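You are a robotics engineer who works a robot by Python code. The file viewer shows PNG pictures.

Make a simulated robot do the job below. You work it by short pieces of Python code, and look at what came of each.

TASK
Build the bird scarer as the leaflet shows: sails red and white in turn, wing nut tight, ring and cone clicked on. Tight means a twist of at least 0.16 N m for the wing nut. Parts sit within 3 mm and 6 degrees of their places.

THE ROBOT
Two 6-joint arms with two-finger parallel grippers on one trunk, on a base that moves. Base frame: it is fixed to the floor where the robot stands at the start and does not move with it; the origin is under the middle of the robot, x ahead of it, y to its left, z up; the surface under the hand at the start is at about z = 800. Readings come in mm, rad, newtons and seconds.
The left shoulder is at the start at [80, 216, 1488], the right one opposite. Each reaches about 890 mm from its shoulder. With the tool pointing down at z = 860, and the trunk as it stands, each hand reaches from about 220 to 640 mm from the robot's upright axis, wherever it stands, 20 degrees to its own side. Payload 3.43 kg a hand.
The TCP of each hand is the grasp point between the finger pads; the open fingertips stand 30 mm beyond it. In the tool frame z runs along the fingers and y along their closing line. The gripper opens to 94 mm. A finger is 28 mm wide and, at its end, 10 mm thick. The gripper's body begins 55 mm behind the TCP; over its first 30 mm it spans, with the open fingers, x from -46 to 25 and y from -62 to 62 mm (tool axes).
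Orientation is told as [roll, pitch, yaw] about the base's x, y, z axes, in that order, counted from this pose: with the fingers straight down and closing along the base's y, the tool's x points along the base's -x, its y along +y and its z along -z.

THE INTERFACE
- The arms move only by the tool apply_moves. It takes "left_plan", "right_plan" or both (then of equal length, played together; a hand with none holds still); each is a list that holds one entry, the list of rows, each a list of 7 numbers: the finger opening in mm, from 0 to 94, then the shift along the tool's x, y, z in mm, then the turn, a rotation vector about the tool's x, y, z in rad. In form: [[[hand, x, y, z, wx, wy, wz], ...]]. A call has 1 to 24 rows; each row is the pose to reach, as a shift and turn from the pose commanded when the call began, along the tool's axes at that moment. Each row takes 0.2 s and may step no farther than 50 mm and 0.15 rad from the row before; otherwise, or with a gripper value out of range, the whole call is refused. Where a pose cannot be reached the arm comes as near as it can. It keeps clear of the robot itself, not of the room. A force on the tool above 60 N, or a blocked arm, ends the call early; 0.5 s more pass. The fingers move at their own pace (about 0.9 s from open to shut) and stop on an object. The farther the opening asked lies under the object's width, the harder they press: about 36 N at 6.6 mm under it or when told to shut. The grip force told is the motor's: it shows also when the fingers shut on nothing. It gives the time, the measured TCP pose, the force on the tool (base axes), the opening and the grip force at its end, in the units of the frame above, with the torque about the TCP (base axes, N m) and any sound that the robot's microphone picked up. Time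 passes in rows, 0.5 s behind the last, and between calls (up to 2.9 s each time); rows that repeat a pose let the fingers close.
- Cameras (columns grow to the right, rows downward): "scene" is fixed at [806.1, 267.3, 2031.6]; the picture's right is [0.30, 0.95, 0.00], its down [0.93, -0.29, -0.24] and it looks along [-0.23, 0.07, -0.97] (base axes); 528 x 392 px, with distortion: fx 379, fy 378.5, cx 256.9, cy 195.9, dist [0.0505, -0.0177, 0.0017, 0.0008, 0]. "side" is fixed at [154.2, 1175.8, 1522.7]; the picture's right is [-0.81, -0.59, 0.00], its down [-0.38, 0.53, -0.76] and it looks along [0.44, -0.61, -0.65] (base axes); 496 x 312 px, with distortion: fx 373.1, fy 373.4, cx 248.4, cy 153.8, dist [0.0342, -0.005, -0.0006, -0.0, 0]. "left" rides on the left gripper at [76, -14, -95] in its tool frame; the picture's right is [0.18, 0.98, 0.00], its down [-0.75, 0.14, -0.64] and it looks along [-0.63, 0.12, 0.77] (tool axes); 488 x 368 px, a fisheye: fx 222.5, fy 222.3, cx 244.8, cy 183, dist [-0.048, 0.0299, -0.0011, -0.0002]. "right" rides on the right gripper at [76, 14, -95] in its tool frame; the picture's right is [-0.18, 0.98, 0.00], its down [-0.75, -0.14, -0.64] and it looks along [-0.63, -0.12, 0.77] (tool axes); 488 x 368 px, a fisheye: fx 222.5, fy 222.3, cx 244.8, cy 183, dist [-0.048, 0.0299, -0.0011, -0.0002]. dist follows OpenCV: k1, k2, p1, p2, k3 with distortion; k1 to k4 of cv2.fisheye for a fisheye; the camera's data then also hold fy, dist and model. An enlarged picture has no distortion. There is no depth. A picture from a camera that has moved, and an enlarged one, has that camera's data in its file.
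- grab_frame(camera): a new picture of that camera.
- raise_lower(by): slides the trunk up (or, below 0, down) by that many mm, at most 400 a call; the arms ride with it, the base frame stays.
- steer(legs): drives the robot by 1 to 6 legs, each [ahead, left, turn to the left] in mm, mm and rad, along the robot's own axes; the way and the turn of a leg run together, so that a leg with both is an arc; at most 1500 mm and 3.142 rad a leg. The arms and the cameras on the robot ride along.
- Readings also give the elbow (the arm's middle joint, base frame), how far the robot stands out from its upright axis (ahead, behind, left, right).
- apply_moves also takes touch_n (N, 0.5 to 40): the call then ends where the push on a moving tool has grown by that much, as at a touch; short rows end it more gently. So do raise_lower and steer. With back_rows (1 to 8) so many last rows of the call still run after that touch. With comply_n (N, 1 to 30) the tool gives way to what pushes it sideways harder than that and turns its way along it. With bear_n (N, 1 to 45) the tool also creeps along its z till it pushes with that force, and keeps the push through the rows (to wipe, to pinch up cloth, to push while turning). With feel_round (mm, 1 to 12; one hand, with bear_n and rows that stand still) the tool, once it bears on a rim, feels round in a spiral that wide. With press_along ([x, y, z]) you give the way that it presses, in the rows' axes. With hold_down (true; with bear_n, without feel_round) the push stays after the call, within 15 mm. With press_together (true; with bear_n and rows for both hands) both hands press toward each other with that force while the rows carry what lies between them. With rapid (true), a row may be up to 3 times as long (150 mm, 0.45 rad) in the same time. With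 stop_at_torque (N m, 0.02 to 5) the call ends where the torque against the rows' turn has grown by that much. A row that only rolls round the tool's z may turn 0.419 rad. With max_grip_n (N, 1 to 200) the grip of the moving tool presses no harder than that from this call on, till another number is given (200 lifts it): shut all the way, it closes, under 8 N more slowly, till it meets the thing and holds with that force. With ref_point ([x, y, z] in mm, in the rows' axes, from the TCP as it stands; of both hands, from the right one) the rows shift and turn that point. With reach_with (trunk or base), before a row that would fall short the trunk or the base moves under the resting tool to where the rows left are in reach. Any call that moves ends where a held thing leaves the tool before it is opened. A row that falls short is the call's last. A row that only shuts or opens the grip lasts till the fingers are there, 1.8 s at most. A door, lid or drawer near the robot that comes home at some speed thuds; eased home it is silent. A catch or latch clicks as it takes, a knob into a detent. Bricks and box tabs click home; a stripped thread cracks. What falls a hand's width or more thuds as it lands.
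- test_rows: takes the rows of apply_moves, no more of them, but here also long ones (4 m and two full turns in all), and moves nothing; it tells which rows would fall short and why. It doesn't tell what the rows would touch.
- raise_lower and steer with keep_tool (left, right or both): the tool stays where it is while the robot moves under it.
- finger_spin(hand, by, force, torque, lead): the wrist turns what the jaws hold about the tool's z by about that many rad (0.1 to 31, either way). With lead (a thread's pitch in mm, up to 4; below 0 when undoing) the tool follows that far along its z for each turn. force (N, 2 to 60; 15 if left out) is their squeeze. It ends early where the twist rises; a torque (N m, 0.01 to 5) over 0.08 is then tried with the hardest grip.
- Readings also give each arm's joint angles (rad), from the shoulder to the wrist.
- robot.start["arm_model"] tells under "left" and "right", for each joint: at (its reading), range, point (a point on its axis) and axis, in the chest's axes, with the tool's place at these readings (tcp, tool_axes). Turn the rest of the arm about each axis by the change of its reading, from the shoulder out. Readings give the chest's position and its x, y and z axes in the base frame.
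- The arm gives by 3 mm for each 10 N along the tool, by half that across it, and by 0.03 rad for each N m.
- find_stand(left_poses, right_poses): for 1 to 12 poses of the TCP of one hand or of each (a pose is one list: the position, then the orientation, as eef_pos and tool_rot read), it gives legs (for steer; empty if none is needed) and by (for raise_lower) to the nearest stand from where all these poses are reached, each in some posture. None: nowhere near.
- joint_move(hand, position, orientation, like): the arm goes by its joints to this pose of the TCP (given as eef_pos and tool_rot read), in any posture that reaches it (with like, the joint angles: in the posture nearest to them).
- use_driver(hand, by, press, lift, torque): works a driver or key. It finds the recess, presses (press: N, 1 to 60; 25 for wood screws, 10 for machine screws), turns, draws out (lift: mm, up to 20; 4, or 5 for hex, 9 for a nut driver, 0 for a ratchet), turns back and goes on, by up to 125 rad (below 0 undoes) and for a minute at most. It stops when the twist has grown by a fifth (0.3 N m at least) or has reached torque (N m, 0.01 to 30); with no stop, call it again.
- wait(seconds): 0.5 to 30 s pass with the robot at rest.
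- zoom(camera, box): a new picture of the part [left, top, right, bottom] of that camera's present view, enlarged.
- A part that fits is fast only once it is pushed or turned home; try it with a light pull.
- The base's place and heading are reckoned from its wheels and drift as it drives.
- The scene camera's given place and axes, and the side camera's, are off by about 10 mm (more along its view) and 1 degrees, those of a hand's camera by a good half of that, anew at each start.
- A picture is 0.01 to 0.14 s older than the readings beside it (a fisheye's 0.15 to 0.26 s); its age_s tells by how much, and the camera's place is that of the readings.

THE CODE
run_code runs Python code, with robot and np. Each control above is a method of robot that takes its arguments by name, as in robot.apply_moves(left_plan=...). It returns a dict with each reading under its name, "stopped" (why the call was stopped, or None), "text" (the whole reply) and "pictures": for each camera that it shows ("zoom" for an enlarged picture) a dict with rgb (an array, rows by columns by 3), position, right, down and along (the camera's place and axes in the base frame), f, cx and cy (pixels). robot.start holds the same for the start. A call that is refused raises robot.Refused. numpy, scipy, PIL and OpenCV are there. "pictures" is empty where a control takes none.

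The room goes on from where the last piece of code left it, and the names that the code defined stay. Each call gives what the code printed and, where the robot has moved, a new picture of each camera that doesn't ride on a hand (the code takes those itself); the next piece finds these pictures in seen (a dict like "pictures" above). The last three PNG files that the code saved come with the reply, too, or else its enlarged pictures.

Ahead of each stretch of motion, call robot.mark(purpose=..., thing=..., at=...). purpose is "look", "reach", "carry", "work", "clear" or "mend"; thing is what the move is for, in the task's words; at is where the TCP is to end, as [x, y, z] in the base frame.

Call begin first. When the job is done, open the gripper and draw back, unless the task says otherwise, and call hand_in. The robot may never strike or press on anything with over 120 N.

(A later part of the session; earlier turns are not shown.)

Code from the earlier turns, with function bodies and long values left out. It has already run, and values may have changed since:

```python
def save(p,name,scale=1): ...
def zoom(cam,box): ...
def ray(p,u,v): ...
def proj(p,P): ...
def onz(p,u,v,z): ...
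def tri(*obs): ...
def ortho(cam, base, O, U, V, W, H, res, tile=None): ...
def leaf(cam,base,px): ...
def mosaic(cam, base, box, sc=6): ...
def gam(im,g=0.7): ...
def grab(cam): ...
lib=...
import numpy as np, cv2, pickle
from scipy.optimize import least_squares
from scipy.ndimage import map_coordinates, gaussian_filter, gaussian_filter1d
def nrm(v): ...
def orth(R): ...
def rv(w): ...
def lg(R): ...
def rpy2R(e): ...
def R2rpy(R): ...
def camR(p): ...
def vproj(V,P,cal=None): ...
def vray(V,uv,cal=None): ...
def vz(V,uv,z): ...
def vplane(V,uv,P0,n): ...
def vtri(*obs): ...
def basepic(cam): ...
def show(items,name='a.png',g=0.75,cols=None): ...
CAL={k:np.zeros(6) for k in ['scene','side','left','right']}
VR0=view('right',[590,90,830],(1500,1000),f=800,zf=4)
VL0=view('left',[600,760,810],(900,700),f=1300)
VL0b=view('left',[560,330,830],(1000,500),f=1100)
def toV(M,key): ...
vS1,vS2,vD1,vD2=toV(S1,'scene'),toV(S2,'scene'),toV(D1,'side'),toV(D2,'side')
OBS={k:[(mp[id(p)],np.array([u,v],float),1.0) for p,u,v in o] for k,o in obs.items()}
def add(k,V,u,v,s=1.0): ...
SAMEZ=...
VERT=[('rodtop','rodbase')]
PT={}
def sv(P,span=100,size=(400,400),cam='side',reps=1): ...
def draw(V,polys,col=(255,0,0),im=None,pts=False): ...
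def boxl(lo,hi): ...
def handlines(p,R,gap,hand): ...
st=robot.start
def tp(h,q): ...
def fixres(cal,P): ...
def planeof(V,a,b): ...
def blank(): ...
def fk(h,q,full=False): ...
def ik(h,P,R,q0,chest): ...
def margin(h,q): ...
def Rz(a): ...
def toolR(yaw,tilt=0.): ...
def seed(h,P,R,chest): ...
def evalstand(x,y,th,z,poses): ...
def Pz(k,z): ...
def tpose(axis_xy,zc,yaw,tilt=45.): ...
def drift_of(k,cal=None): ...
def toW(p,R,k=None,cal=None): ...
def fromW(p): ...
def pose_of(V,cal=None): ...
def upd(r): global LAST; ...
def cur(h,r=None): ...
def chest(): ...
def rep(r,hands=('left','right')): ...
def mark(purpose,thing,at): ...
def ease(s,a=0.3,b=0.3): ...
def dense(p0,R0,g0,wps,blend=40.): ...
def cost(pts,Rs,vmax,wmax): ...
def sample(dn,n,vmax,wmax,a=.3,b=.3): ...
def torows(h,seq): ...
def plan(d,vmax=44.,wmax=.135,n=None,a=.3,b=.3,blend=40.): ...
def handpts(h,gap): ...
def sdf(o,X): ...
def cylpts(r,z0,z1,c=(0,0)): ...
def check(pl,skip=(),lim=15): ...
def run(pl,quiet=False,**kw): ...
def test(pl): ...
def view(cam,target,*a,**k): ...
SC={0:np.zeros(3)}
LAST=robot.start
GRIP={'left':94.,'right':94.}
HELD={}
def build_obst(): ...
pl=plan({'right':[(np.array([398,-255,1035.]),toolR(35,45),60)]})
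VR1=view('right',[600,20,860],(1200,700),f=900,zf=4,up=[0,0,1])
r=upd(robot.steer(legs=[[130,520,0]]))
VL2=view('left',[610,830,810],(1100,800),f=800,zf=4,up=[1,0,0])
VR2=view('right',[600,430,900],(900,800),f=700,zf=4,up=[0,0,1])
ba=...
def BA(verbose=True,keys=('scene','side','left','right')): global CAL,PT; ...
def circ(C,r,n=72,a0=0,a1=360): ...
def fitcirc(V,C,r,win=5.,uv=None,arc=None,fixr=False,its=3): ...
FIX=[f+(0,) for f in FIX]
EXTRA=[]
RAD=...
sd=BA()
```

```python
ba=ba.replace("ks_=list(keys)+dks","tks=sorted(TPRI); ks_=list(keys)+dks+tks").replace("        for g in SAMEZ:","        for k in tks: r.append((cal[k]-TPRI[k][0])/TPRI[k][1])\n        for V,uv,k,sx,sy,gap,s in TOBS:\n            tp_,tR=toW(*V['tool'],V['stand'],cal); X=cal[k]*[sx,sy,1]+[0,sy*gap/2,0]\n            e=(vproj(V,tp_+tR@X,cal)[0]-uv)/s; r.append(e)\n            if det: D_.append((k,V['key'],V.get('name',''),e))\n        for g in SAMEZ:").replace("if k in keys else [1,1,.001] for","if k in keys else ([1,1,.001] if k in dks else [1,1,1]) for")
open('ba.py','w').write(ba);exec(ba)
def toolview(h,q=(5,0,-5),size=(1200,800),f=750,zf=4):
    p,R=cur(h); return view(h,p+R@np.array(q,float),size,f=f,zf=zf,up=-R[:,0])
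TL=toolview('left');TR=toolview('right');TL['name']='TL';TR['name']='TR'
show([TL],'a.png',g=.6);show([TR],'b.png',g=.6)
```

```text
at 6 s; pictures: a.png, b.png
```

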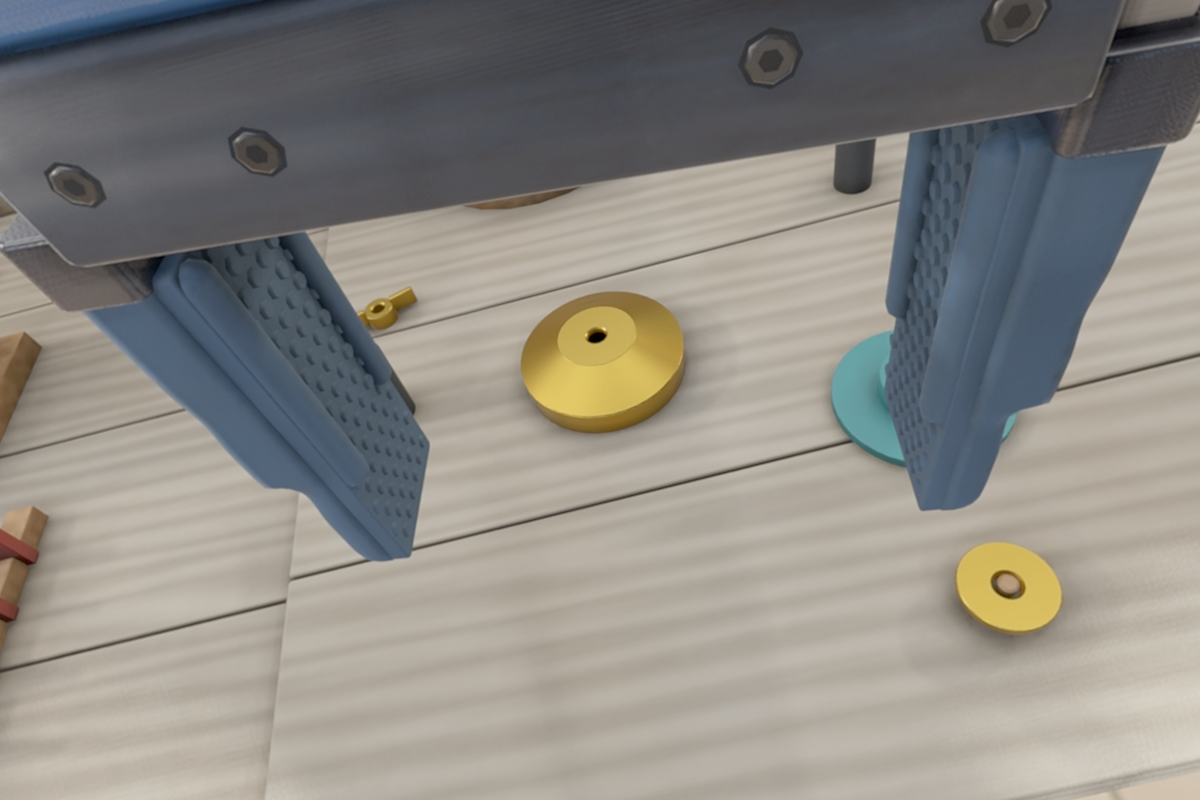

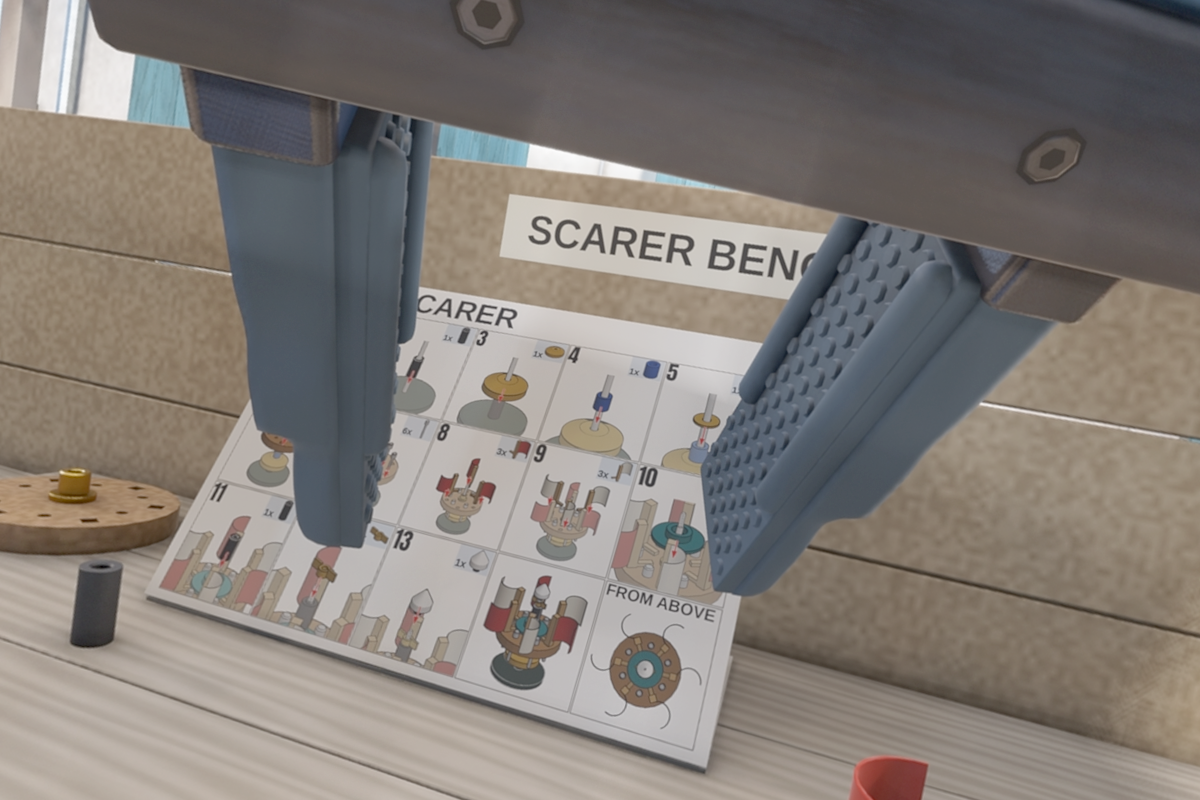

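```python
TPRI={'tip':(np.array([13,0,30.]),np.array([1.5,.7,.5])),'scA':(np.array([24,22,-65.]),np.array([3,20,20.])),'scB':(np.array([24,42,-65.]),np.array([3,20,20.]))}
for k in TPRI: CAL[k]=TPRI[k][0].copy()
TOBS=[(TL,(410,557),'tip',1,1,94.1,2),(TL,(429,441),'tip',-1,1,94.1,2),(TL,(921,509),'tip',1,-1,94.1,2),(TL,(886,385),'tip',-1,-1,94.1,3),
(TL,(75,185),'scB',1,1,0,1.5),(TL,(257,152),'scA',1,1,0,1),(TL,(771,58),'scA',1,-1,0,1),(TL,(1017,14),'scB',1,-1,0,1.5),
(TR,(363,547),'tip',1,1,60,2),(TR,(715,591),'tip',1,-1,60,2),(TR,(701,467),'tip',-1,-1,60,2),(TR,(487,14),'scA',1,1,0,1),(TR,(1052,156),'scA',1,-1,0,1)]
for k in ['pin%d'%i for i in range(6)]+['washer']:
    for j,(V,uv,s) in enumerate(OBS[k]):
        if s>0.6 and V is not VR1:
            c,r_,q,e,inl=fitcirc(V,PT[k],5.85 if k[0]=='p' else 18.7,win=3,uv=uv,fixr=True)
            if inl>.8 and np.abs(q-uv).max()<3.5: OBS[k][j]=(V,q,0.7)
sd=BA()
for k in ['rodtop','rodbase','spB','spA','bell','blue','washer','ring','boss','sail5']: print(k,PT[k],sd[k])
print([round(float(np.linalg.norm(PT['pin%d'%i]-PT['pin%d'%(i+1)])),2) for i in range(5)],np.linalg.norm(PT['sail0']-PT['sail5'])/5)
def zof(V,uv,C,r):
    # height at which the pixel's ray meets the near side of an upright cylinder
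    o,d=vray(V,uv);d=d[0];a=d[:2]@d[:2];b=(o-C)[:2]@d[:2];c=(o-C)[:2]@(o-C)[:2]-r*r
    t=(-b-np.sqrt(max(b*b-a*c,0)))/a; return (o+t*d)[2]
print('table at spB',zof(vD1,(896,551),PT['spB'],11.9),'spA',zof(vD1,(628,1175),PT['spA'],11.9),'VR2',zof(VR2,(374,338.5),PT['spB'],11.9),'bell',zof(VL2,(505,484),PT['bell'],45.5),'rim',zof(VL2,(505,465),PT['bell'],45.5))
for V in (vS1,vD1,VL2):
    print('bell rim',fitcirc(V,[*PT['bell'][:2],PT['bell'][2]-15],45.5,win=4))
blank()
```

```text
scene [ -0.29  -1.97  11.3    6.93   3.3  -23.29] sd [1.6 2.1 1.1 1.8 1.3 0.8]
side [  1.4    1.54 -14.46  -0.16   9.9   -2.81] sd [1.4 1.2 1.2 1.1 1.1 1.1]
left [ 2.35 -4.85 -3.21 -2.91  0.78  7.42] sd [0.2 0.3 0.5 1.2 0.8 0.8]
right [ 5.42 -5.64  5.87 -1.06 -4.97 -2.53] sd [0.2 0.3 0.5 1.3 0.8 0.8]
d1 [  0.02 -12.77  -0.63] sd [0.5 0.4 0.9]
scA [ 24.19  22.01 -63.99] sd [0.5 0.2 0.5]
scB [ 24.    40.15 -63.85] sd [0.6 0.4 0.5]
tip [13.96  1.12 30.31] sd [0.2 0.2 0.5]
rms 0.7
  big washer left VL2 [ 0.1 -3.2]
  big blue left VL0b [-0.7 -3.3]
rodtop [ 511.64  461.23 1028.48] [0.5  0.52 0.46]
rodbase [511.44 461.68 817.79] [0.49 0.51 0.65]
spB [739.74 678.92 850.05] [0.6  0.58 0.67]
spA [597.15 968.34 849.98] [0.77 0.78 0.68]
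bell [609.88 843.4  828.43] [0.68 0.65 0.65]
blue [599.56 280.12 825.66] [0.31 0.31 0.5 ]
washer [455.39 680.24 814.28] [0.56 0.53 0.55]
ring [562.03 683.75 819.25] [0.57 0.55 0.6 ]
boss [858.61 902.92 849.05] [0.81 0.77 0.86]
sail5 [ 736.03 -183.03  909.55] [0.5  0.58 0.61]
[49.91, 49.9, 49.79, 50.35, 49.87] 74.85850388371757
table at spB 801.2068450375643 spA 800.5661568208374 VR2 802.7894380678971 bell 800.2871748082478 rim 815.4902170485125
bell rim (array([609.55, 844.59, 813.43]), np.float64(46.142916224395215), array([895.94, 298.05]), 0.22971624144124878, 1.0)
bell rim (array([611.3 , 842.3 , 813.43]), np.float64(46.39136980021863), array([842.09, 876.34]), 0.43449236513954365, 0.95)
bell rim (array([612.18, 843.85, 813.43]), np.float64(46.39458360589378), array([502.08, 395.72]), 0.2678330666088426, 1.0)
at 6 s; pictures: z.png
```

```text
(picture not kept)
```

```python
ZT=800.5;OBST=build_obst()
pg,Rg=tpose(PT['spB'],ZT+12,-15)
pre=pg-45*Rg[:,2]
pl=plan({'left':[(pre+[-60,12,70],None,None,80),(pre,Rg,50)]});check(pl);test(pl)
mark('reach','black spacer',pre)
r=run(pl)
VL3=view('left',PT['spB']+[0,0,-25],(1000,600),f=1000,up=[0,0,1],zf=5);VL3['name']='VL3'
show([draw(VL3,[circ(PT['spB'],12),circ([*PT['spB'][:2],ZT],12),circ(PT['boss'],12)])],'a.png')
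```

```text
left rows 12 ik err 0.0 margin 0.05 maxdq 0.19 q [-0.03  0.    1.35  0.29 -0.6  -0.4 ] | near: 
every row is in reach
left miss [4.07 1.12 0.27] rot [0.06 0.24 0.41]
left [702.15 691.2  875.7 ] rpy [  0.   -44.75 -14.59] gap 49.9 grip 0.0 F [-0.1, -0.4, -0.2] T [-0.04, 0.02, -0.02]
t 8.8 stopped None chest z 1488.4 {"left joints allow a turn about the tool's z of": [2.618, -3.316]}
at 9 s; pictures: scene, side, a.png
```

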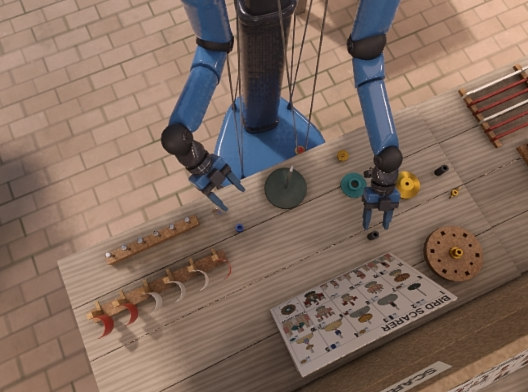

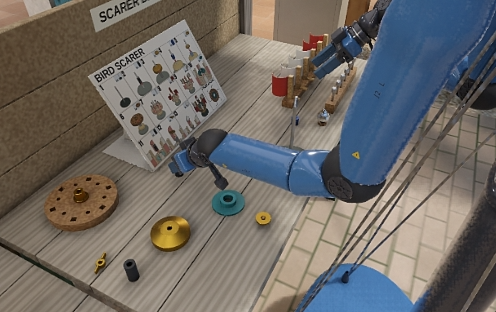

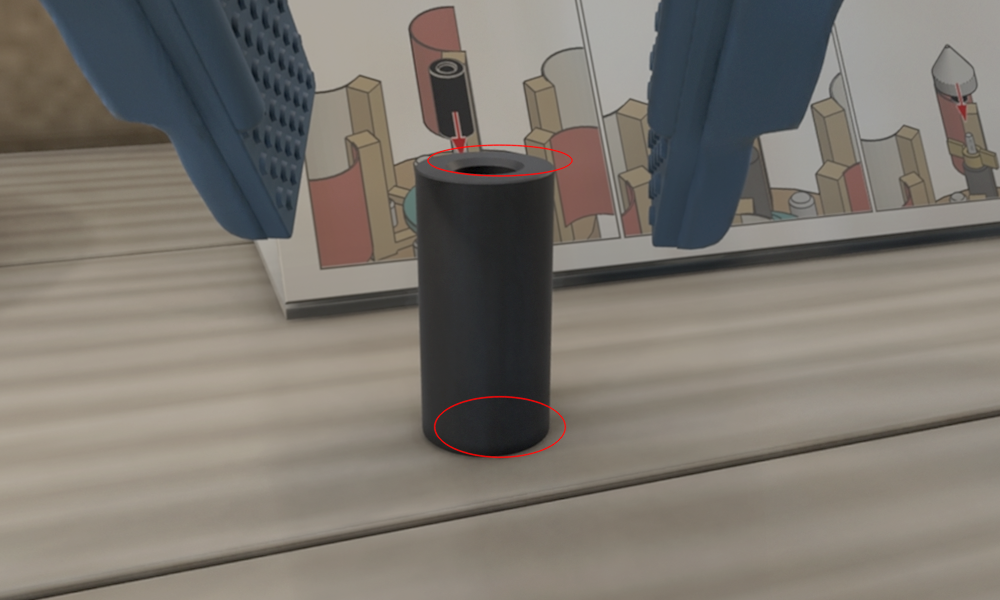

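```python
g=robot.grab_frame(camera='left');print(g.keys(),g['text'])
def mount(V):
    p,R=V['tool']; return R.T@(V['p0']-p),np.degrees(lg(R.T@V['R0']))
VL0['tool']=(np.array(st['left_eef_pos']),rpy2R(st['left_tool_rot']));VR0['tool']=(np.array(st['right_eef_pos']),rpy2R(st['right_tool_rot']))
for V in (VL0,VL2,TL,VL3,VR0,VR1,VR2,TR): print(V['name'],*mount(V),V['p0'])
print(LAST['text'])
print(robot.test_rows(left_plan=[[[50,0,0,0,0,0,0]]]))
b=basepic('right');print(b['position'])
blank()
```

```text
dict_keys(['stopped', 'text', 'taken', 'pictures']) taken
VL0 [ 75.21 -14.02 -96.69] [-33.28 -27.6   76.02] [ 197.6  264.4 1121.6]
VL2 [ 75.47 -15.48 -95.98] [-33.34 -27.46  75.94] [ 333.6  799.8 1120.4]
TL [ 75.47 -15.48 -95.98] [-33.34 -27.46  75.94] [ 333.6  799.8 1120.4]
VL3 [ 75.65 -14.7  -95.69] [-33.13 -27.63  75.98] [581.1 720.3 890.4]
VR0 [ 76.11  13.42 -95.39] [-28.93 -34.95  95.99] [ 460.2   60.4 1120.3]
VR1 [ 76.78  14.72 -95.74] [-28.87 -34.97  96.01] [ 294.7 -307.6 1050.6]
VR2 [ 76.95  14.57 -94.58] [-28.95 -34.9   96.07] [ 427.3  228.4 1049.9]
TR [ 76.95  14.57 -94.58] [-28.95 -34.9   96.07] [ 427.3  228.4 1049.9]
time_s: 8.8
left_eef_pos: [702.0, 704.1, 875.7]
left_tool_rot: [0.0, -0.781, -0.254]
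left_wrist_force: [-0.1, -0.4, -0.2]
left_ft_torque: [-0.04, 0.02, -0.02]
left_finger_gap: 49.9
left_gripper_force: 0.0
left_joint angles: [-0.031, 0.012, 0.0, 1.344, 0.267, -0.606, -0.375]
left_elbow: [260.3, 753.8, 1125.4]
right_eef_pos: [537.5, 286.2, 1034.4]
right_tool_rot: [0.007, -0.769, 0.588]
right_wrist_force: [-0.2, 0.1, 0.8]
right_ft_torque: [-0.01, 0.0, 0.02]
right_finger_gap: 60.0
right_gripper_force: 0.0
right_joint angles: [0.515, -0.321, 0.0, 2.166, 0.682, -1.473, -1.051]
right_elbow: [145.1, 362.8, 1136.1]
left joints allow a turn about the tool's z of: [2.618, -3.316]
trunk travel left (down, up): [-819.0, 21.0]
robot x, y, heading: [137.6, 538.3, -0.009]
stands out: [602.0, 373.0, 344.0, 396.0]
chest position: [135.9, 540.0, 1488.4]
chest axes: [[1.0, -0.0082, -0.0001], [0.0082, 1.0, 0.0], [0.0001, 0.0, 1.0]]
{'stopped': None, 'text': 'every row is in reach', 'every row is in reach': '', 'pictures': {}}
[ 427.9  229.8 1050.6]
at 9 s; pictures: scene, side, z.png
```

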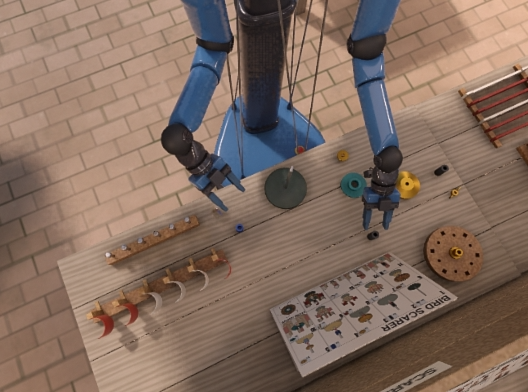

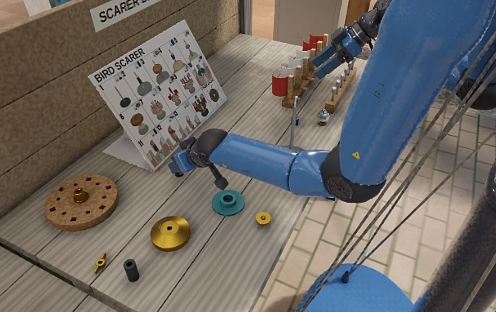

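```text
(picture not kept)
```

```python
np.set_printoptions(precision=2,suppress=True,linewidth=160)
def cmp(h,q,base,eef,rot,V=None):
    p,R=fk(h,q); Z=Rz(base[2]); p=Z@p+[base[0],base[1],1487.7];R=Z@R
    s=-1 if h=='left' else 1
    print(h,'eef-fk',np.array(eef)-p,'rot',1000*lg(rpy2R(rot)@R.T),*(() if V is None else ('cam-fk',V['p0']-(p+R@[76,14*s,-95]),'camrot',np.degrees(lg(R.T@V['R0'])))))
cmp('left',st['left_joint angles'],(0,0,0),st['left_eef_pos'],st['left_tool_rot'],VL0)
cmp('right',st['right_joint angles'],(0,0,0),st['right_eef_pos'],st['right_tool_rot'],VR0)
qr=[0.515,-0.321,0,2.166,0.682,-1.473,-1.051]
cmp('right',qr,(0,0,0),VR1['tool'][0],R2rpy(VR1['tool'][1]),VR1)
B1=(137.6,538.1,-0.0083)
cmp('right',qr,B1,VR2['tool'][0],R2rpy(VR2['tool'][1]),VR2)
cmp('right',qr,B1,LAST['right_eef_pos'],LAST['right_tool_rot'],{'p0':b['position'],'R0':camR(b)})
cmp('left',st['left_joint angles'],B1,VL2['tool'][0],R2rpy(VL2['tool'][1]),VL2)
cmp('left',LAST['left_joint angles'],B1,LAST['left_eef_pos'],LAST['left_tool_rot'],VL3)
blank()
```

```text
left eef-fk [ 0.37  0.31 -0.05] rot [-1.04  0.11  1.09] cam-fk [1.18 0.31 1.66] camrot [-33.24 -27.61  75.94]
right eef-fk [0.34 0.37 0.24] rot [ 1.44 -0.8  -0.87] cam-fk [ 0.16 -0.28  0.59] camrot [-29.02 -34.94  96.06]
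right eef-fk [ 0.31  0.44 -0.01] rot [ 2.25 -0.84  2.41] cam-fk [-0.86  0.12 -0.24] camrot [-29.09 -34.91  96.01]
right eef-fk [-2.69  0.28 -0.01] rot [1.74 1.2  0.4 ] cam-fk [-3.3   0.47 -0.94] camrot [-29.01 -34.84  96.18]
right eef-fk [-0.99  2.38 -1.21] rot [-0.57  2.07  0.01] cam-fk [-2.7   1.87 -0.24] camrot [-29.04 -34.77  96.05]
left eef-fk [-3.03  0.68 -0.45] rot [-0.05 -0.88 -0.61] cam-fk [-2.6  -0.75  0.46] camrot [-33.37 -27.51  75.96]
left eef-fk [ 0.08  0.94 -0.61] rot [-0.13 -2.45  0.44] cam-fk [-0.36  0.27 -0.18] camrot [-33.25 -27.72  75.96]
at 9 s; pictures: z.png
```

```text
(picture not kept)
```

```python
st2=r'''
def nominal(h):
    s=-1 if h=='left' else 1; a=np.radians(40); f=np.radians(10.6)
    al=np.array([-np.sin(a)*np.cos(f),-s*np.sin(a)*np.sin(f),np.cos(a)]); ri=np.array([-s*np.sin(f),np.cos(f),0])
    return np.array([76.,14*s,-95]),np.array([ri,np.cross(al,ri),al]).T
MOUNT={h:nominal(h) for h in('left','right')}
def setstate(V):
    h=V['key']; mp,mR=MOUNT[h]; p,R=V['tool']
    k=0 if V.get('pre') else V.get('stand',0)
    for i,S_ in enumerate(ST):
        if S_['h']==h and np.allclose(S_['p0'],V['p0']) and np.allclose(S_['pe'],p): V['st']=i; return
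    Rc=V['R0']@mR.T; Rm=R@rv(lg(R.T@Rc)/2); pc=V['p0']-Rm@mp
    ST.append({'h':h,'p0':V['p0'],'pe':p,'p':(p+pc)/2,'R':Rm,'stand':k}); V['st']=len(ST)-1; CAL['s%d'%V['st']]=np.zeros(6)
def toolpose(V,cal=None):
    cal=cal if cal is not None else CAL; S_=ST[V['st']]; c=cal['s%d'%V['st']]
    return toW(S_['p']+c[:3],rv(c[3:])@S_['R'],S_['stand'],cal)
def pose_of(V,cal=None):
    cal=cal if cal is not None else CAL; c=cal[V['key']]
    if V['key'] in MOUNT:
        p,R=toolpose(V,cal) if not V.get('intool') else (np.zeros(3),np.eye(3))
        mp,mR=MOUNT[V['key']]; R0=R@mR; p0=p+R@mp
    else: R0,p0=V['R0'],V['p0']
    return R0@rv(c[3:6])@V['Rv'],p0+R0@c[:3]
def intool(V): W=dict(V); W['intool']=True; return W
def BA(verbose=True,keys=('scene','side','left','right'),nfev=12):
    global CAL,PT
    from scipy.sparse import lil_matrix
    dks=sorted(k for k in CAL if k[0]=='d' and k!='drift'); tks=sorted(TPRI)
    names=[k for k in OBS if len(OBS[k])>1]
    byV={}
    for k in names:
        for V,uv,s in OBS[k]: byV.setdefault(id(V),[V,[],[],[]]); e=byV[id(V)]; e[1].append(k);e[2].append(uv);e[3].append(s)
    sks=sorted({'s%d'%e[0]['st'] for e in byV.values() if 'st' in e[0]})
    ks_=list(keys)+dks+tks+sks
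    X0=np.array([PT[k] if k in PT else (vtri(*[(V,uv) for V,uv,s in OBS[k]])[0]) for k in names])
    off=np.cumsum([0]+[len(CAL[k]) for k in ks_]); nc=off[-1]
    x0=np.concatenate([CAL[k] for k in ks_]+[X0.ravel()])
    blocks=[]
    for V,ks,uvs,ss in byV.values():
        dep=[V['key']]+(['s%d'%V['st'],'d%d'%ST[V['st']]['stand']] if 'st' in V else [])+['P'+k for k in ks]
        blocks.append((dep,lambda cal,P,V=V,ks=ks,uvs=np.array(uvs),ss=np.array(ss):((vproj(V,[P[k] for k in ks],cal)-uvs)/ss[:,None]).ravel(),[(k,V.get('name','')) for k in ks]))
    for k in ks_:
        sg=np.array([7,7,12,.012,.012,.012]) if k in('scene','side') else np.array([5,5,5,.007,.007,.007]) if k in keys else np.array([30,30,.05]) if k in dks else TPRI[k][1] if k in tks else np.array([.6,.6,.6,.001,.001,.001])
        mu=TPRI[k][0] if k in tks else 0
        blocks.append(([k],lambda cal,P,k=k,sg=sg,mu=mu:(cal[k]-mu)/sg,None))
    for V,uv,k,sx,sy,gap,s in TOBS: blocks.append(([V['key'],k],lambda cal,P,V=intool(V),uv=uv,k=k,sx=sx,sy=sy,gap=gap,s=s:(vproj(V,cal[k]*[sx,sy,1]+[0,sy*gap/2,0],cal)[0]-uv)/s,[(k,V['name'])]))
    for g in SAMEZ: blocks.append((['P'+k for k in g],lambda cal,P,g=g:(lambda z:(z-z.mean())/.3)(np.array([P[k][2] for k in g])),None))
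    for a,b in VERT: blocks.append((['P'+a,'P'+b],lambda cal,P,a=a,b=b:(P[a]-P[b])[:2]/.3,None))
    for a,b,d,s in DIST: blocks.append((['P'+a,'P'+b],lambda cal,P,a=a,b=b,d=d,s=s:np.array([(np.linalg.norm(P[a]-P[b])-d)/s]),None))
    for V,uv,X,s,k in FIX: blocks.append(([V['key'],'d%d'%k],lambda cal,P,V=V,uv=uv,X=X,s=s,k=k:(vproj(V,toW(X,np.eye(3),k,cal)[0],cal)[0]-uv)/s,None))
    col={k:range(off[i],off[i+1]) for i,k in enumerate(ks_)}; col.update({'P'+k:range(nc+3*i,nc+3*i+3) for i,k in enumerate(names)})
    def unpack(x):
        cal=dict(CAL)
        for i,k in enumerate(ks_): cal[k]=x[off[i]:off[i+1]]
        return cal,dict(zip(names,x[nc:].reshape(-1,3)))
    sc=np.concatenate([[1,1,1,.001,.001,.001] if len(CAL[k])==6 else ([1,1,.001] if k in dks else [1,1,1]) for k in ks_]+[np.ones(X0.size)])
    x=x0.copy(); cal,P=unpack(x)
    for it in range(nfev):
        rs=[f(cal,P) for _,f,_ in blocks]; ro=np.cumsum([0]+[len(a) for a in rs]); r=np.concatenate(rs); J=np.zeros((len(r),len(x)))
        for bi,(dep,f,_) in enumerate(blocks):
            for d in dep:
                for j in col.get(d,()):
                    x[j]+=1e-3*sc[j]; J[ro[bi]:ro[bi+1],j]=(f(cal,P)-rs[bi])/1e-3; x[j]-=1e-3*sc[j]
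        w=(1+(r/2)**2)**-.25; A=J*w[:,None]; H=A.T@A; dx=-np.linalg.solve(H+1e-9*np.eye(len(x)),A.T@(r*w)); x+=dx*sc
        if np.abs(dx).max()<.02: break
    CAL={k:np.array(v) for k,v in cal.items()}; PT.update({k:np.array(v) for k,v in P.items()})
    sd=np.sqrt(np.diag(np.linalg.inv(H+1e-9*np.eye(len(x)))))
    if verbose:
        for i,k in enumerate(ks_):
            if k not in sks or verbose==2: print(k,(CAL[k]/sc[off[i]:off[i+1]]).round(2),'sd',sd[off[i]:off[i+1]].round(1))
        print('rms',np.sqrt(np.mean(r**2)).round(2))
        for (dep,f,lab),e in zip(blocks,rs):
            if lab:
                for l,ee in zip(lab,e.reshape(-1,2)):
                    if np.abs(ee).max()>2.5: print('  big',l,ee.round(1))
    return dict(zip(names,sd[nc:].reshape(-1,3)))
'''
open('st2.py','w').write(st2);exec(st2)
src=lib[lib.index('def view('):lib.index('def show(')].replace("    R,t=pose_of(V)\n","    V['stand']=STAND\n    if cam in MOUNT:\n        V['tool']=(np.array(LAST[cam+'_eef_pos']),rpy2R(LAST[cam+'_tool_rot'])); setstate(V)\n    R,t=pose_of(V)\n")
open('view2.py','w').write(src);exec(src)
ST=[];DIST=[('pin0','pin5',250,.3),('sail0','sail5',375,.5)]
VL0b['tool']=VL0['tool']
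for V in (VL0,VL0b,VR0,VR1,VL2,TL,VR2,TR,VL3): setstate(V)
print([np.degrees(lg(MOUNT[h][1])) for h in MOUNT])
add('spB',VL3,485,166.5,1);add('leafBL',VL3,285,306,3)
VR3=view('right',[600,430,900],(900,800),f=700,zf=4,up=[0,0,1]);VR3['name']='VR3'
# true shift of the resting right hand between the two pictures
def track(Va,uv,Vb,w=14,s=10):
    q=vproj(Vb,vray(Va,uv)[0]+400*vray(Va,uv)[1][0])[0]
    a=cv2.getRectSubPix(Va['rgb'],(2*w+1,2*w+1),tuple(map(float,uv)));b=cv2.getRectSubPix(Vb['rgb'],(2*(w+s)+1,2*(w+s)+1),tuple(map(float,q)))
    m=cv2.matchTemplate(b,a,cv2.TM_CCOEFF_NORMED);j,i=np.unravel_index(m.argmax(),m.shape)
    def pk(a,b,c): return .5*(a-c)/(a-2*b+c)
    return q+[i-s+pk(*m[j,i-1:i+2]),j-s+pk(*m[j-1:j+2,i])]
for k in ['rodtop','rodbase','blue','spB','ring','bell','spA']:
    uv=[o[1] for o in OBS[k] if o[0] is VR2][0]; q=track(VR2,uv,VR3)
    da=np.array([*(uv-[VR2['cx'],VR2['cy']])/700,1])@VR2['Rv'].T;db=np.array([*(q-[VR3['cx'],VR3['cy']])/700,1])@VR3['Rv'].T
    print(k,1000*(nrm(db)-nrm(da)))
sd=BA(2)
for k in ['rodtop','rodbase','spB','spA','bell','blue','washer','ring','boss','sail5']: print(k,PT[k],sd[k])
show([draw(VL3,[circ(PT['spB'],12),circ([*PT['spB'][:2],PT['spB'][2]-50],12)])[50:520,330:650]],'a.png')
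```

```text
[array([-33.29, -27.64,  75.93]), array([-29.02, -34.95,  96.02])]
rodtop [ 0.09  0.2  -0.07]
rodbase [-0.06 -0.4  -0.4 ]
blue [-0.32 -0.68 -0.73]
spB [-0.05  0.13  0.07]
ring [-0.01 -0.06 -0.03]
bell [-1.44 -0.85  0.97]
spA [-0.07 -0.04  0.06]
scene [  0.79  -3.75  10.97   6.05   3.06 -25.91] sd [1.6 2.  1.2 1.7 1.3 1.1]
side [  3.44   2.81 -16.59  -0.34   7.91  -4.42] sd [1.6 1.2 1.5 1.1 1.3 1.1]
left [ 0.56 -3.43 -3.13  0.65  6.43  6.94] sd [0.2 0.4 0.6 1.8 1.3 1.1]
right [ 5.53 -6.29  6.21 -1.31 -3.34 -4.04] sd [0.2 0.4 0.6 1.4 1.2 1. ]
d1 [ -1.65 -12.47  -0.2 ] sd [0.8 0.7 1.2]
scA [ 24.03  21.75 -64.08] sd [0.5 0.2 0.5]
scB [ 24.06  39.58 -64.05] sd [0.6 0.5 0.6]
tip [13.73  0.83 29.67] sd [0.2 0.2 0.5]
s0 [-0.04 -0.36 -0.17  0.18  0.06 -0.62] sd [0.5 0.5 0.5 0.8 0.9 0.9]
s1 [ 0.13  0.12  0.29 -0.63  0.18  0.57] sd [0.4 0.4 0.4 0.9 1.  0.9]
s2 [ 0.19 -0.23 -0.07  0.64  0.32 -0.86] sd [0.5 0.5 0.5 0.8 0.9 0.8]
s3 [ 0.3   0.5   0.26  0.12 -0.2   0.5 ] sd [0.5 0.5 0.5 1.  1.  0.9]
s4 [-0.22  0.06 -0.03 -0.51 -0.36  0.34] sd [0.5 0.5 0.4 0.8 0.9 0.9]
s5 [-0.08 -0.59  0.02 -0.08  0.04 -0.08] sd [0.6 0.5 0.5 1.  1.  1. ]
rms 0.5
rodtop [ 510.41  462.51 1028.2 ] [0.64 0.62 0.54]
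rodbase [510.38 462.66 817.07] [0.64 0.63 0.66]
spB [738.48 680.88 849.61] [0.86 0.81 0.59]
spA [595.03 970.18 849.6 ] [1.06 1.07 0.64]
bell [608.16 845.11 828.03] [0.95 0.93 0.63]
blue [599.2  281.05 824.96] [0.54 0.53 0.51]
washer [454.19 681.33 813.85] [0.76 0.75 0.58]
ring [560.57 685.19 818.66] [0.8  0.77 0.58]
boss [856.89 905.39 848.71] [1.14 1.08 0.79]
sail5 [ 737.   -182.06  909.15] [0.74 0.67 0.63]
at 9 s; pictures: a.png
```

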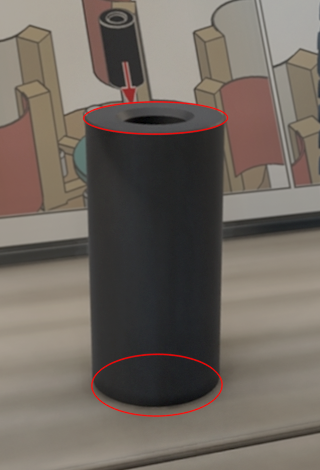

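```python
p,R=toolpose(VL3)
def fingl(p,R,gap):
    L=[]
    for s in(1,-1):
        L+=[np.array([[14,s*(gap/2+.8),-20],[14,s*(gap/2+.8),30],[-14,s*(gap/2+.8),30],[-14,s*(gap/2+.8),-20]]),np.array([[14,s*(gap/2+.8),30],[14,s*(gap/2+10),30],[-14,s*(gap/2+10),30],[-14,s*(gap/2+.8),30]])]
        for k in('scA','scB'): L.append(np.array([[-24,s*CAL[k][1]+1.5*np.cos(t),-64+1.5*np.sin(t)] for t in np.linspace(0,6.3,10)]))
    return [l@R.T+p for l in L]
Va=sv(p+[0,0,0],180,(720,720),'scene',2);Vb=sv(p+[20,0,-15],150,(720,720),'side',2)
L=fingl(p,R,49.9)+[circ(PT['spB'],12),circ([*PT['spB'][:2],800],12)]
show([draw(Va,L),draw(Vb,L)],'a.png',g=.6)
Vz=view('left',PT['spB']+[0,0,-25],(500,700),f=2000,up=[0,0,1],zf=6,reps=2)
g=gaussian_filter(Vz['rgb'].astype(float).mean(2),1)
for row in (150,250,350,450,550):
    d=np.gradient(g[row-3:row+4].mean(0)); print(row,d[80:150].argmin()+80,d[350:420].argmax()+350)
show([Vz],'b.png',g=.6)
```

```text
150 111 390
250 113 384
350 117 381
450 118 378
550 120 375
at 9 s; pictures: a.png, b.png
```

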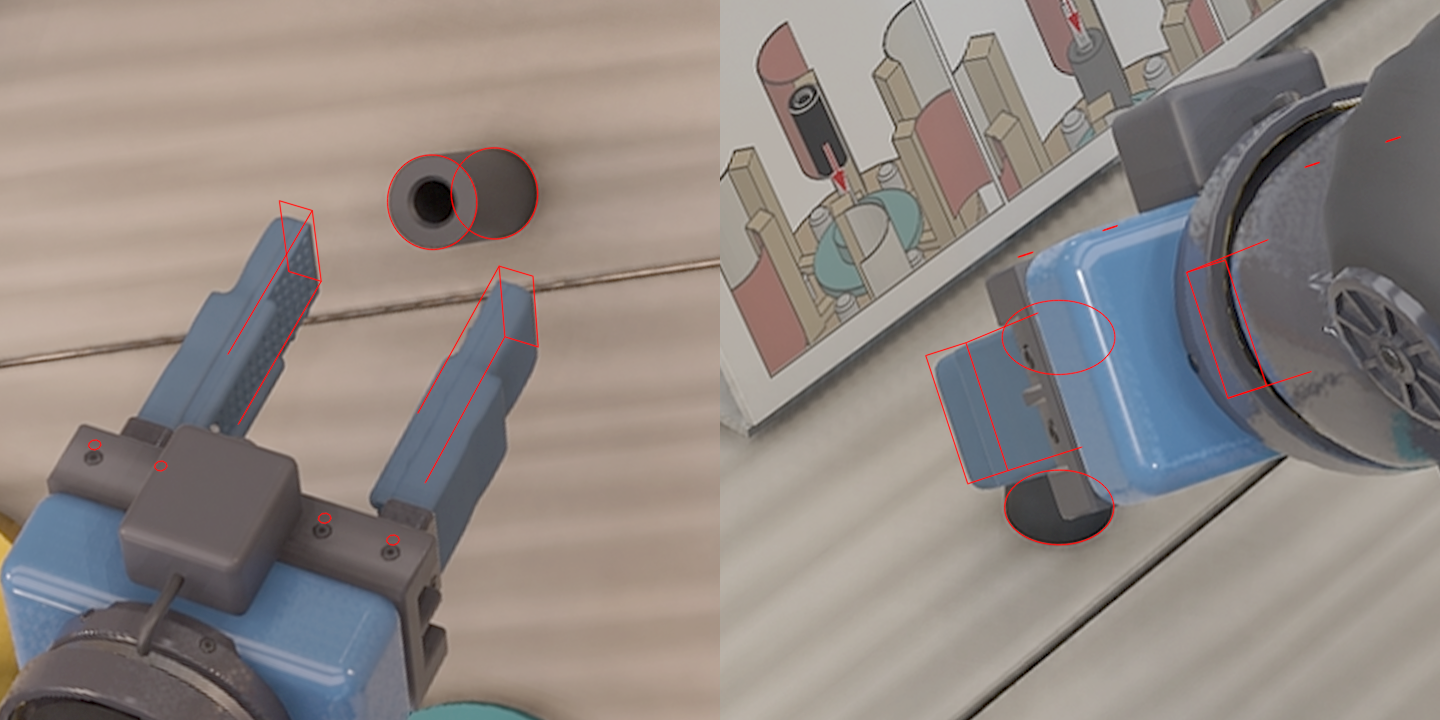

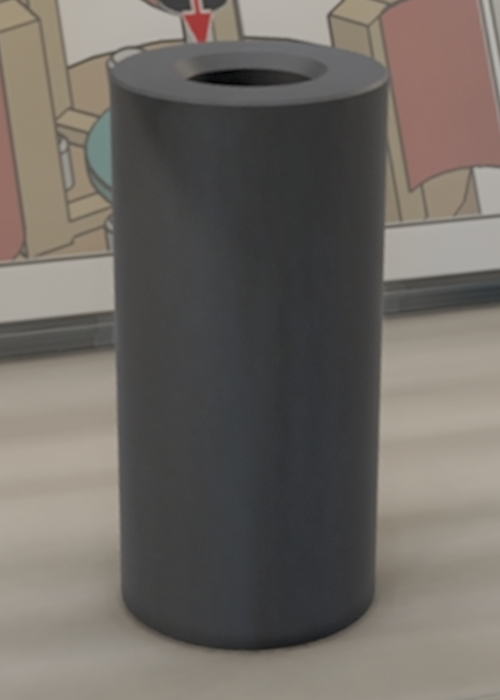

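```python
st2=st2.replace("    col={k:range","    for V,uv,Vh,k,sx,sy,s in HOBS: blocks.append(([V['key'],k,'s%d'%Vh['st'],'d%d'%ST[Vh['st']]['stand']],lambda cal,P,V=V,uv=uv,Vh=Vh,k=k,sx=sx,sy=sy,s=s:(lambda t:(vproj(V,t[0]+t[1]@(cal[k]*[sx,sy,1]),cal)[0]-uv)/s)(toolpose(Vh,cal)),[(k,'H')]))\n    col={k:range").replace("[.6,.6,.6,.001,.001,.001]","[1.2,1.2,1.,.0015,.0015,.0015]")
open('st2.py','w').write(st2);exec(st2)
HOBS=[(Va,(94,457),VL3,'scB',-1,1,1),(Va,(322,530),VL3,'scA',-1,-1,1),(Va,(390,552),VL3,'scB',-1,-1,1)]
pr,Rr=toolpose(VR2)
Vc=sv(pr+Rr@[-10,0,-30],180,(720,720),'scene',2);Vd=sv(pr+Rr@[0,0,-30],200,(720,720),'side',2)
L=fingl(pr,Rr,60)
show([draw(Vc,L),draw(Vd,L)],'a.png',g=.6)
```

```text
at 9 s; pictures: a.png
```

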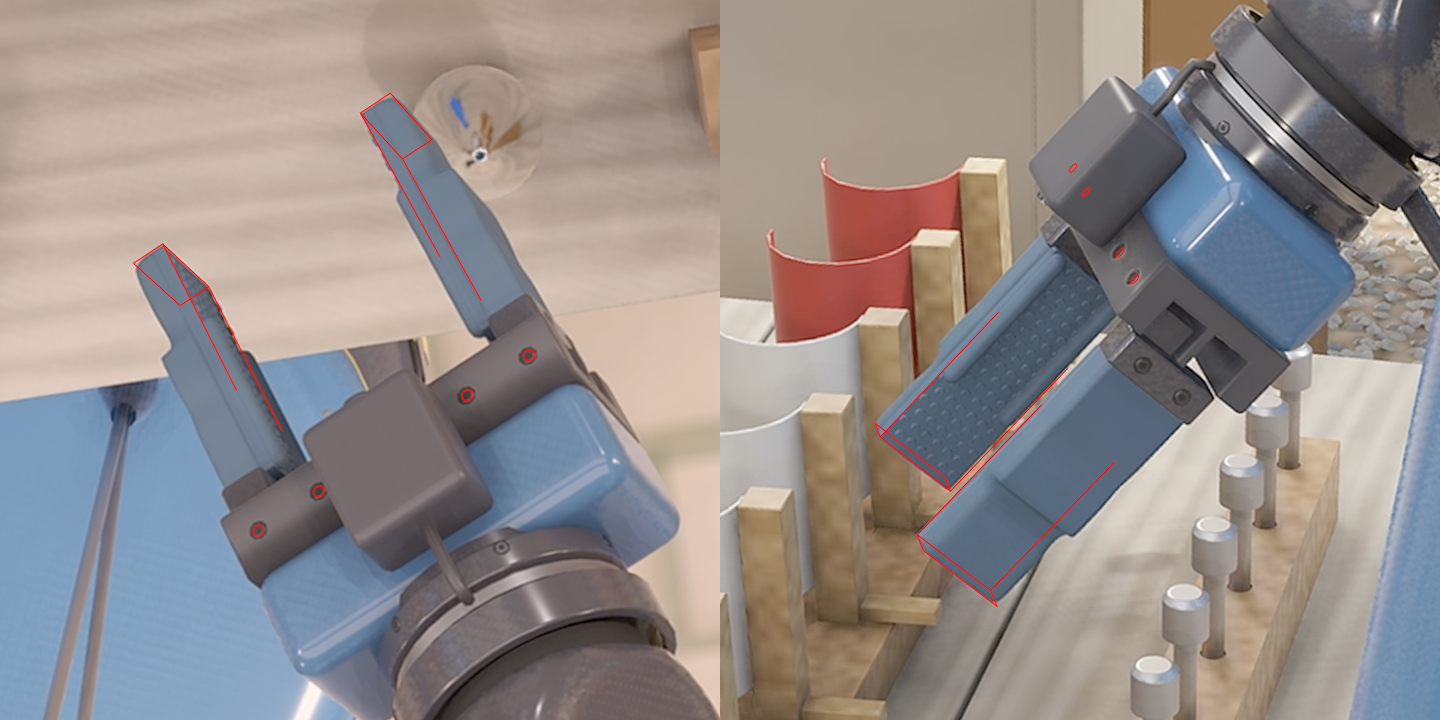

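```python
HOBS+=[(Vc,(258,530),VR2,'scB',-1,1,1),(Vc,(467,395.5),VR2,'scA',-1,-1,1),(Vc,(528.5,355.5),VR2,'scB',-1,-1,1),(Vd,(399.5,251),VR2,'scA',-1,1,1.5),(Vd,(413.5,276.5),VR2,'scB',-1,1,1.5)]
Vz['name']='Vz';OBS['spB']=[o for o in OBS['spB'] if o[0] is not VL3];add('spB',Vz,249,71,1.5)
sd=BA(2)
for k in ['rodtop','rodbase','spB','spA','bell','blue','washer','ring','boss','sail5']: print(k,PT[k],sd[k])
p,R=toolpose(VL3);print('vision',p,np.degrees(R2rpy(R)),'aim',pre,'read',cur('left')[0])
o,d=vray(Vz,[[117,350],[381,350]]);print('diam',np.linalg.norm(np.cross(d[0],d[1]))*np.linalg.norm(PT['spB']-[0,0,25]-o),'bottom',zof(Vz,(248,648),PT['spB'],11.8))
blank()
```

```text
scene [  0.69  -3.15  10.62   6.2    2.94 -25.38] sd [1.5 1.8 1.3 1.5 1.2 1.4]
side [  2.92   2.68 -16.31  -0.23   8.29  -4.1 ] sd [1.7 1.3 1.6 1.1 1.4 1.2]
left [ 0.65 -3.39 -3.    0.37  6.06  7.05] sd [0.2 0.4 0.5 2.2 1.5 1.3]
right [ 5.49 -6.19  6.29 -0.66 -3.67 -3.42] sd [0.1 0.4 0.5 1.6 1.3 1.1]
d1 [ -2.16 -12.76   0.21] sd [1.1 1.  1.5]
scA [ 24.2   21.64 -64.16] sd [0.3 0.1 0.6]
scB [ 24.23  39.38 -64.14] sd [0.3 0.1 0.6]
tip [13.71  0.8  29.6 ] sd [0.2 0.2 0.5]
s0 [-0.06 -0.72 -0.26  0.31  0.06 -0.78] sd [0.8 0.7 0.7 1.1 1.4 1.3]
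s1 [ 0.34 -0.19  0.34 -1.16  0.32  0.69] sd [0.6 0.7 0.6 1.2 1.4 1.2]
s2 [ 0.28 -0.64 -0.01  0.69  0.62 -1.16] sd [0.8 0.7 0.7 1.1 1.3 1.1]
s3 [ 1.12  0.61  0.26 -0.06 -0.28  0.35] sd [0.9 0.8 0.7 1.4 1.4 1.3]
s4 [ 0.46 -0.06  0.02 -0.89 -0.59 -0.18] sd [0.9 0.8 0.5 1.1 1.2 1.3]
s5 [-1.86 -0.56  0.45  0.06 -0.36 -0.03] sd [0.8 0.8 0.6 1.4 1.5 1.4]
rms 0.49
rodtop [ 510.81  462.19 1028.18] [0.71 0.75 0.61]
rodbase [510.76 462.35 816.94] [0.71 0.76 0.74]
spB [739.01 680.36 849.41] [0.99 0.99 0.72]
spA [595.65 969.92 849.43] [1.23 1.21 0.77]
bell [608.72 844.84 827.87] [1.09 1.08 0.74]
blue [599.5  280.59 824.84] [0.64 0.69 0.6 ]
washer [454.64 681.06 813.69] [0.88 0.89 0.67]
ring [561.04 684.89 818.52] [0.91 0.92 0.68]
boss [857.57 904.98 848.5 ] [1.3  1.27 0.92]
sail5 [ 737.1  -182.69  908.99] [0.89 0.86 0.71]
vision [697.73 690.46 876.46] [ -0.01 -44.71 -14.59] aim [698.08 690.08 875.43] read [699.8  691.39 875.7 ]
diam 23.496269210019342 bottom 800.4294934961191
at 9 s; pictures: z.png
```

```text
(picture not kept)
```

```python
mot2=r'''
def meas(h,r=None):
    r=LAST if r is None else r
    return toW(r[h+'_eef_pos'],rpy2R(r[h+'_tool_rot']))
def cur(h): return CMD[h]
def rep(r,hands=('left','right')):
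    for h in hands:
        p,R=meas(h,r)
        print(h,p.round(1),'rpy',np.degrees(R2rpy(R)).round(2),'gap',r[h+'_finger_gap'],'grip',r[h+'_gripper_force'],'F',r[h+'_wrist_force'],'T',r[h+'_ft_torque'])
    known=set(robot.start.keys())
    ex={k:v for k,v in r.items() if k not in known and 'joints allow' not in k}
    print('t',r['time_s'],'stopped',r['stopped'],'chest z',r['chest position'][2],ex if ex else '')
def run(pl,quiet=False,**kw):
    n=len(next(iter(pl.values())))
    if n>24:
        k=(n+1)//2 if n<=48 else 24
        r=run({h:s[:k] for h,s in pl.items()},True,**kw)
        if r['stopped']: rep(r); return r
        return run({h:s[k:] for h,s in pl.items()},quiet,**kw)
    args={h+'_plan':[torows(h,s)] for h,s in pl.items()}
    r=upd(robot.apply_moves(**args,**kw))
    for h,s in pl.items():
        GRIP[h]=s[-1][2]; p,R=meas(h)
        if not quiet: print(h,'miss',(p-s[-1][0]).round(1),'rot',np.degrees(lg(R@s[-1][1].T)).round(2))
        short=any(k.startswith(h+' hand out') for k in r)
        if r['stopped'] or short or any(k in kw for k in('bear_n',)): CMD[h]=(p,s[-1][1] if np.linalg.norm(lg(R@s[-1][1].T))<.012 else R); print(h,'resynced')
        else: CMD[h]=(s[-1][0].copy(),s[-1][1].copy())
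    if not quiet: rep(r,pl.keys())
    return r
def grip_row(seq,g): return seq+[(seq[-1][0],seq[-1][1],g)]
'''
open('mot2.py','w').write(mot2);exec(mot2)
CMD={'left':(pre+[1.0,-.3,.4],Rg),'right':toolpose(VR2)}
bias=toolpose(VL3)[0]-CMD['left'][0];print('bias',bias)
ZT=800.3;OBST=build_obst()
pg,Rg=tpose(PT['spB'],ZT+12,-15)
pl=plan({'left':[(pg-bias,Rg,44)]},vmax=16);check(pl)
pl['left']=grip_row(pl['left'],0)
mark('reach','black spacer',pg)
r=run(pl,max_grip_n=25)
VL4=view('left',PT['spB']+[0,0,-25],(500,500),f=900,up=[0,0,1],zf=5)
p,R=CMD['left'];Va=sv(PT['spB']+[-30,0,0],125,(500,500),'scene',2)
show([draw(VL4,[circ(PT['spB'],11.8),circ([*PT['spB'][:2],ZT],11.8)]),draw(Va,fingl(p+bias,R,r['left_finger_gap'])+[circ(PT['spB'],11.8)])],'a.png',g=.6)
```

```text
bias [-1.35  0.68  0.63]
left rows 5 ik err 0.0 margin 1.02 maxdq 0.08 q [-0.05  0.15  1.05  0.33 -0.45 -0.45] | near: fing-spB 9.6@4, fing-table 11.4@4, body-ring 14.7@4
left miss [-2.3  1.5  0.3] rot [-0.07  0.22 -0.01]
left [727.1 684.1 843.1] rpy [ -0.17 -44.81 -14.88] gap 23.0 grip 21.2 F [1.1, 0.9, 1.3] T [0.0, 0.01, 0.04]
t 12.0 stopped None chest z 1488.4
at 12 s; pictures: scene, side, a.png
```

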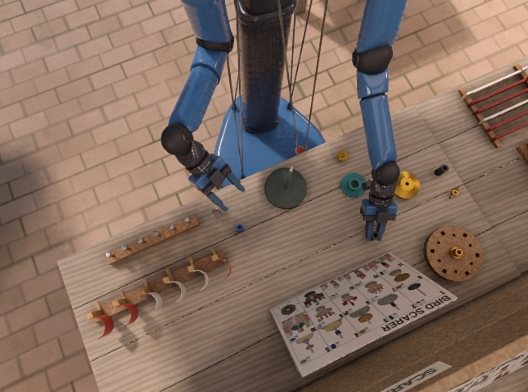

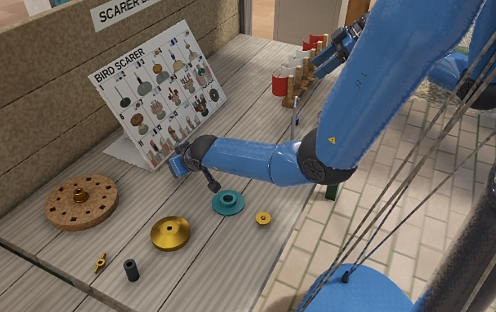

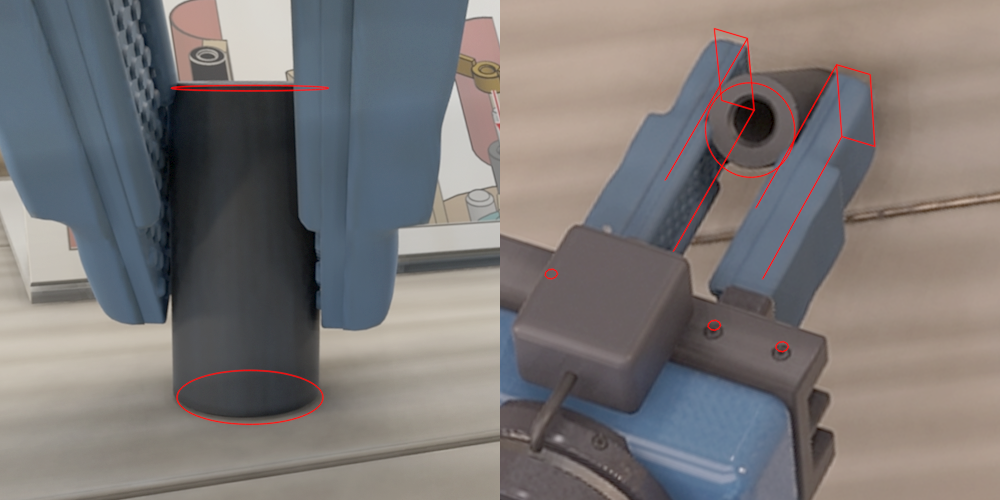

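```python
def hold(h,tool,bottom,pts,gap):
    p,R=tool; HELD[h]={'b':R.T@(np.array(bottom)-p),'up':R.T@np.array([0,0,1.]),'pts':(pts+bottom-p)@R,'gap':gap}
def place(h,bottom,R): return np.array(bottom,float)-R@HELD[h]['b']
p,R=CMD['left']
hold('left',(p+bias+[-1.3,0,0],R),np.array([PT['spB'][0]+2,PT['spB'][1]-.5,ZT]),cylpts(11.8,0,49),23)
OBST.pop('spB')
rod=PT['rodtop'].copy()
Rr=toolR(-25,45); ph=place('left',rod+[0,0,7],Rr)
pl=plan({'left':[(p+[0,0,130],None,None,100),(ph+[55,55,22],None,None,60),(ph,Rr,None)]},b=.45);check(pl);test(pl)
mark('carry','black spacer',ph)
r=run(pl)
def look3(C,span=80,size=(440,600),hands=('left','right'),fixed=('scene',)):
    out={}
    for h in hands: out[h]=view(h,C,size,span=span,up=[0,0,1],reps=2)
    for c in fixed: out[c]=sv(C,span,size,c,3)
    return out
W=look3(rod+[0,0,15],fixed=('scene','side'))
show(list(W.values()),'a.png',g=.6)
```

```text
left rows 17 ik err 0.0 margin 0.32 maxdq 0.16 q [-0.95 -0.22  2.22 -0.37 -1.3   0.49] | near: fing-table 12.7@0, held-table 0.7@0, held-rod 8.6@15
every row is in reach
left miss [-1.6  0.8 -0.6] rot [ 0.24 -0.15  0.14]
left [ 495.7  468.8 1077.7] rpy [  0.4  -45.03 -25.14] gap 23.0 grip 21.8 F [0.3, -0.3, -0.9] T [-0.05, 0.01, -0.05]
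t 15.8 stopped None chest z 1488.4
at 16 s; pictures: scene, side, a.png
```

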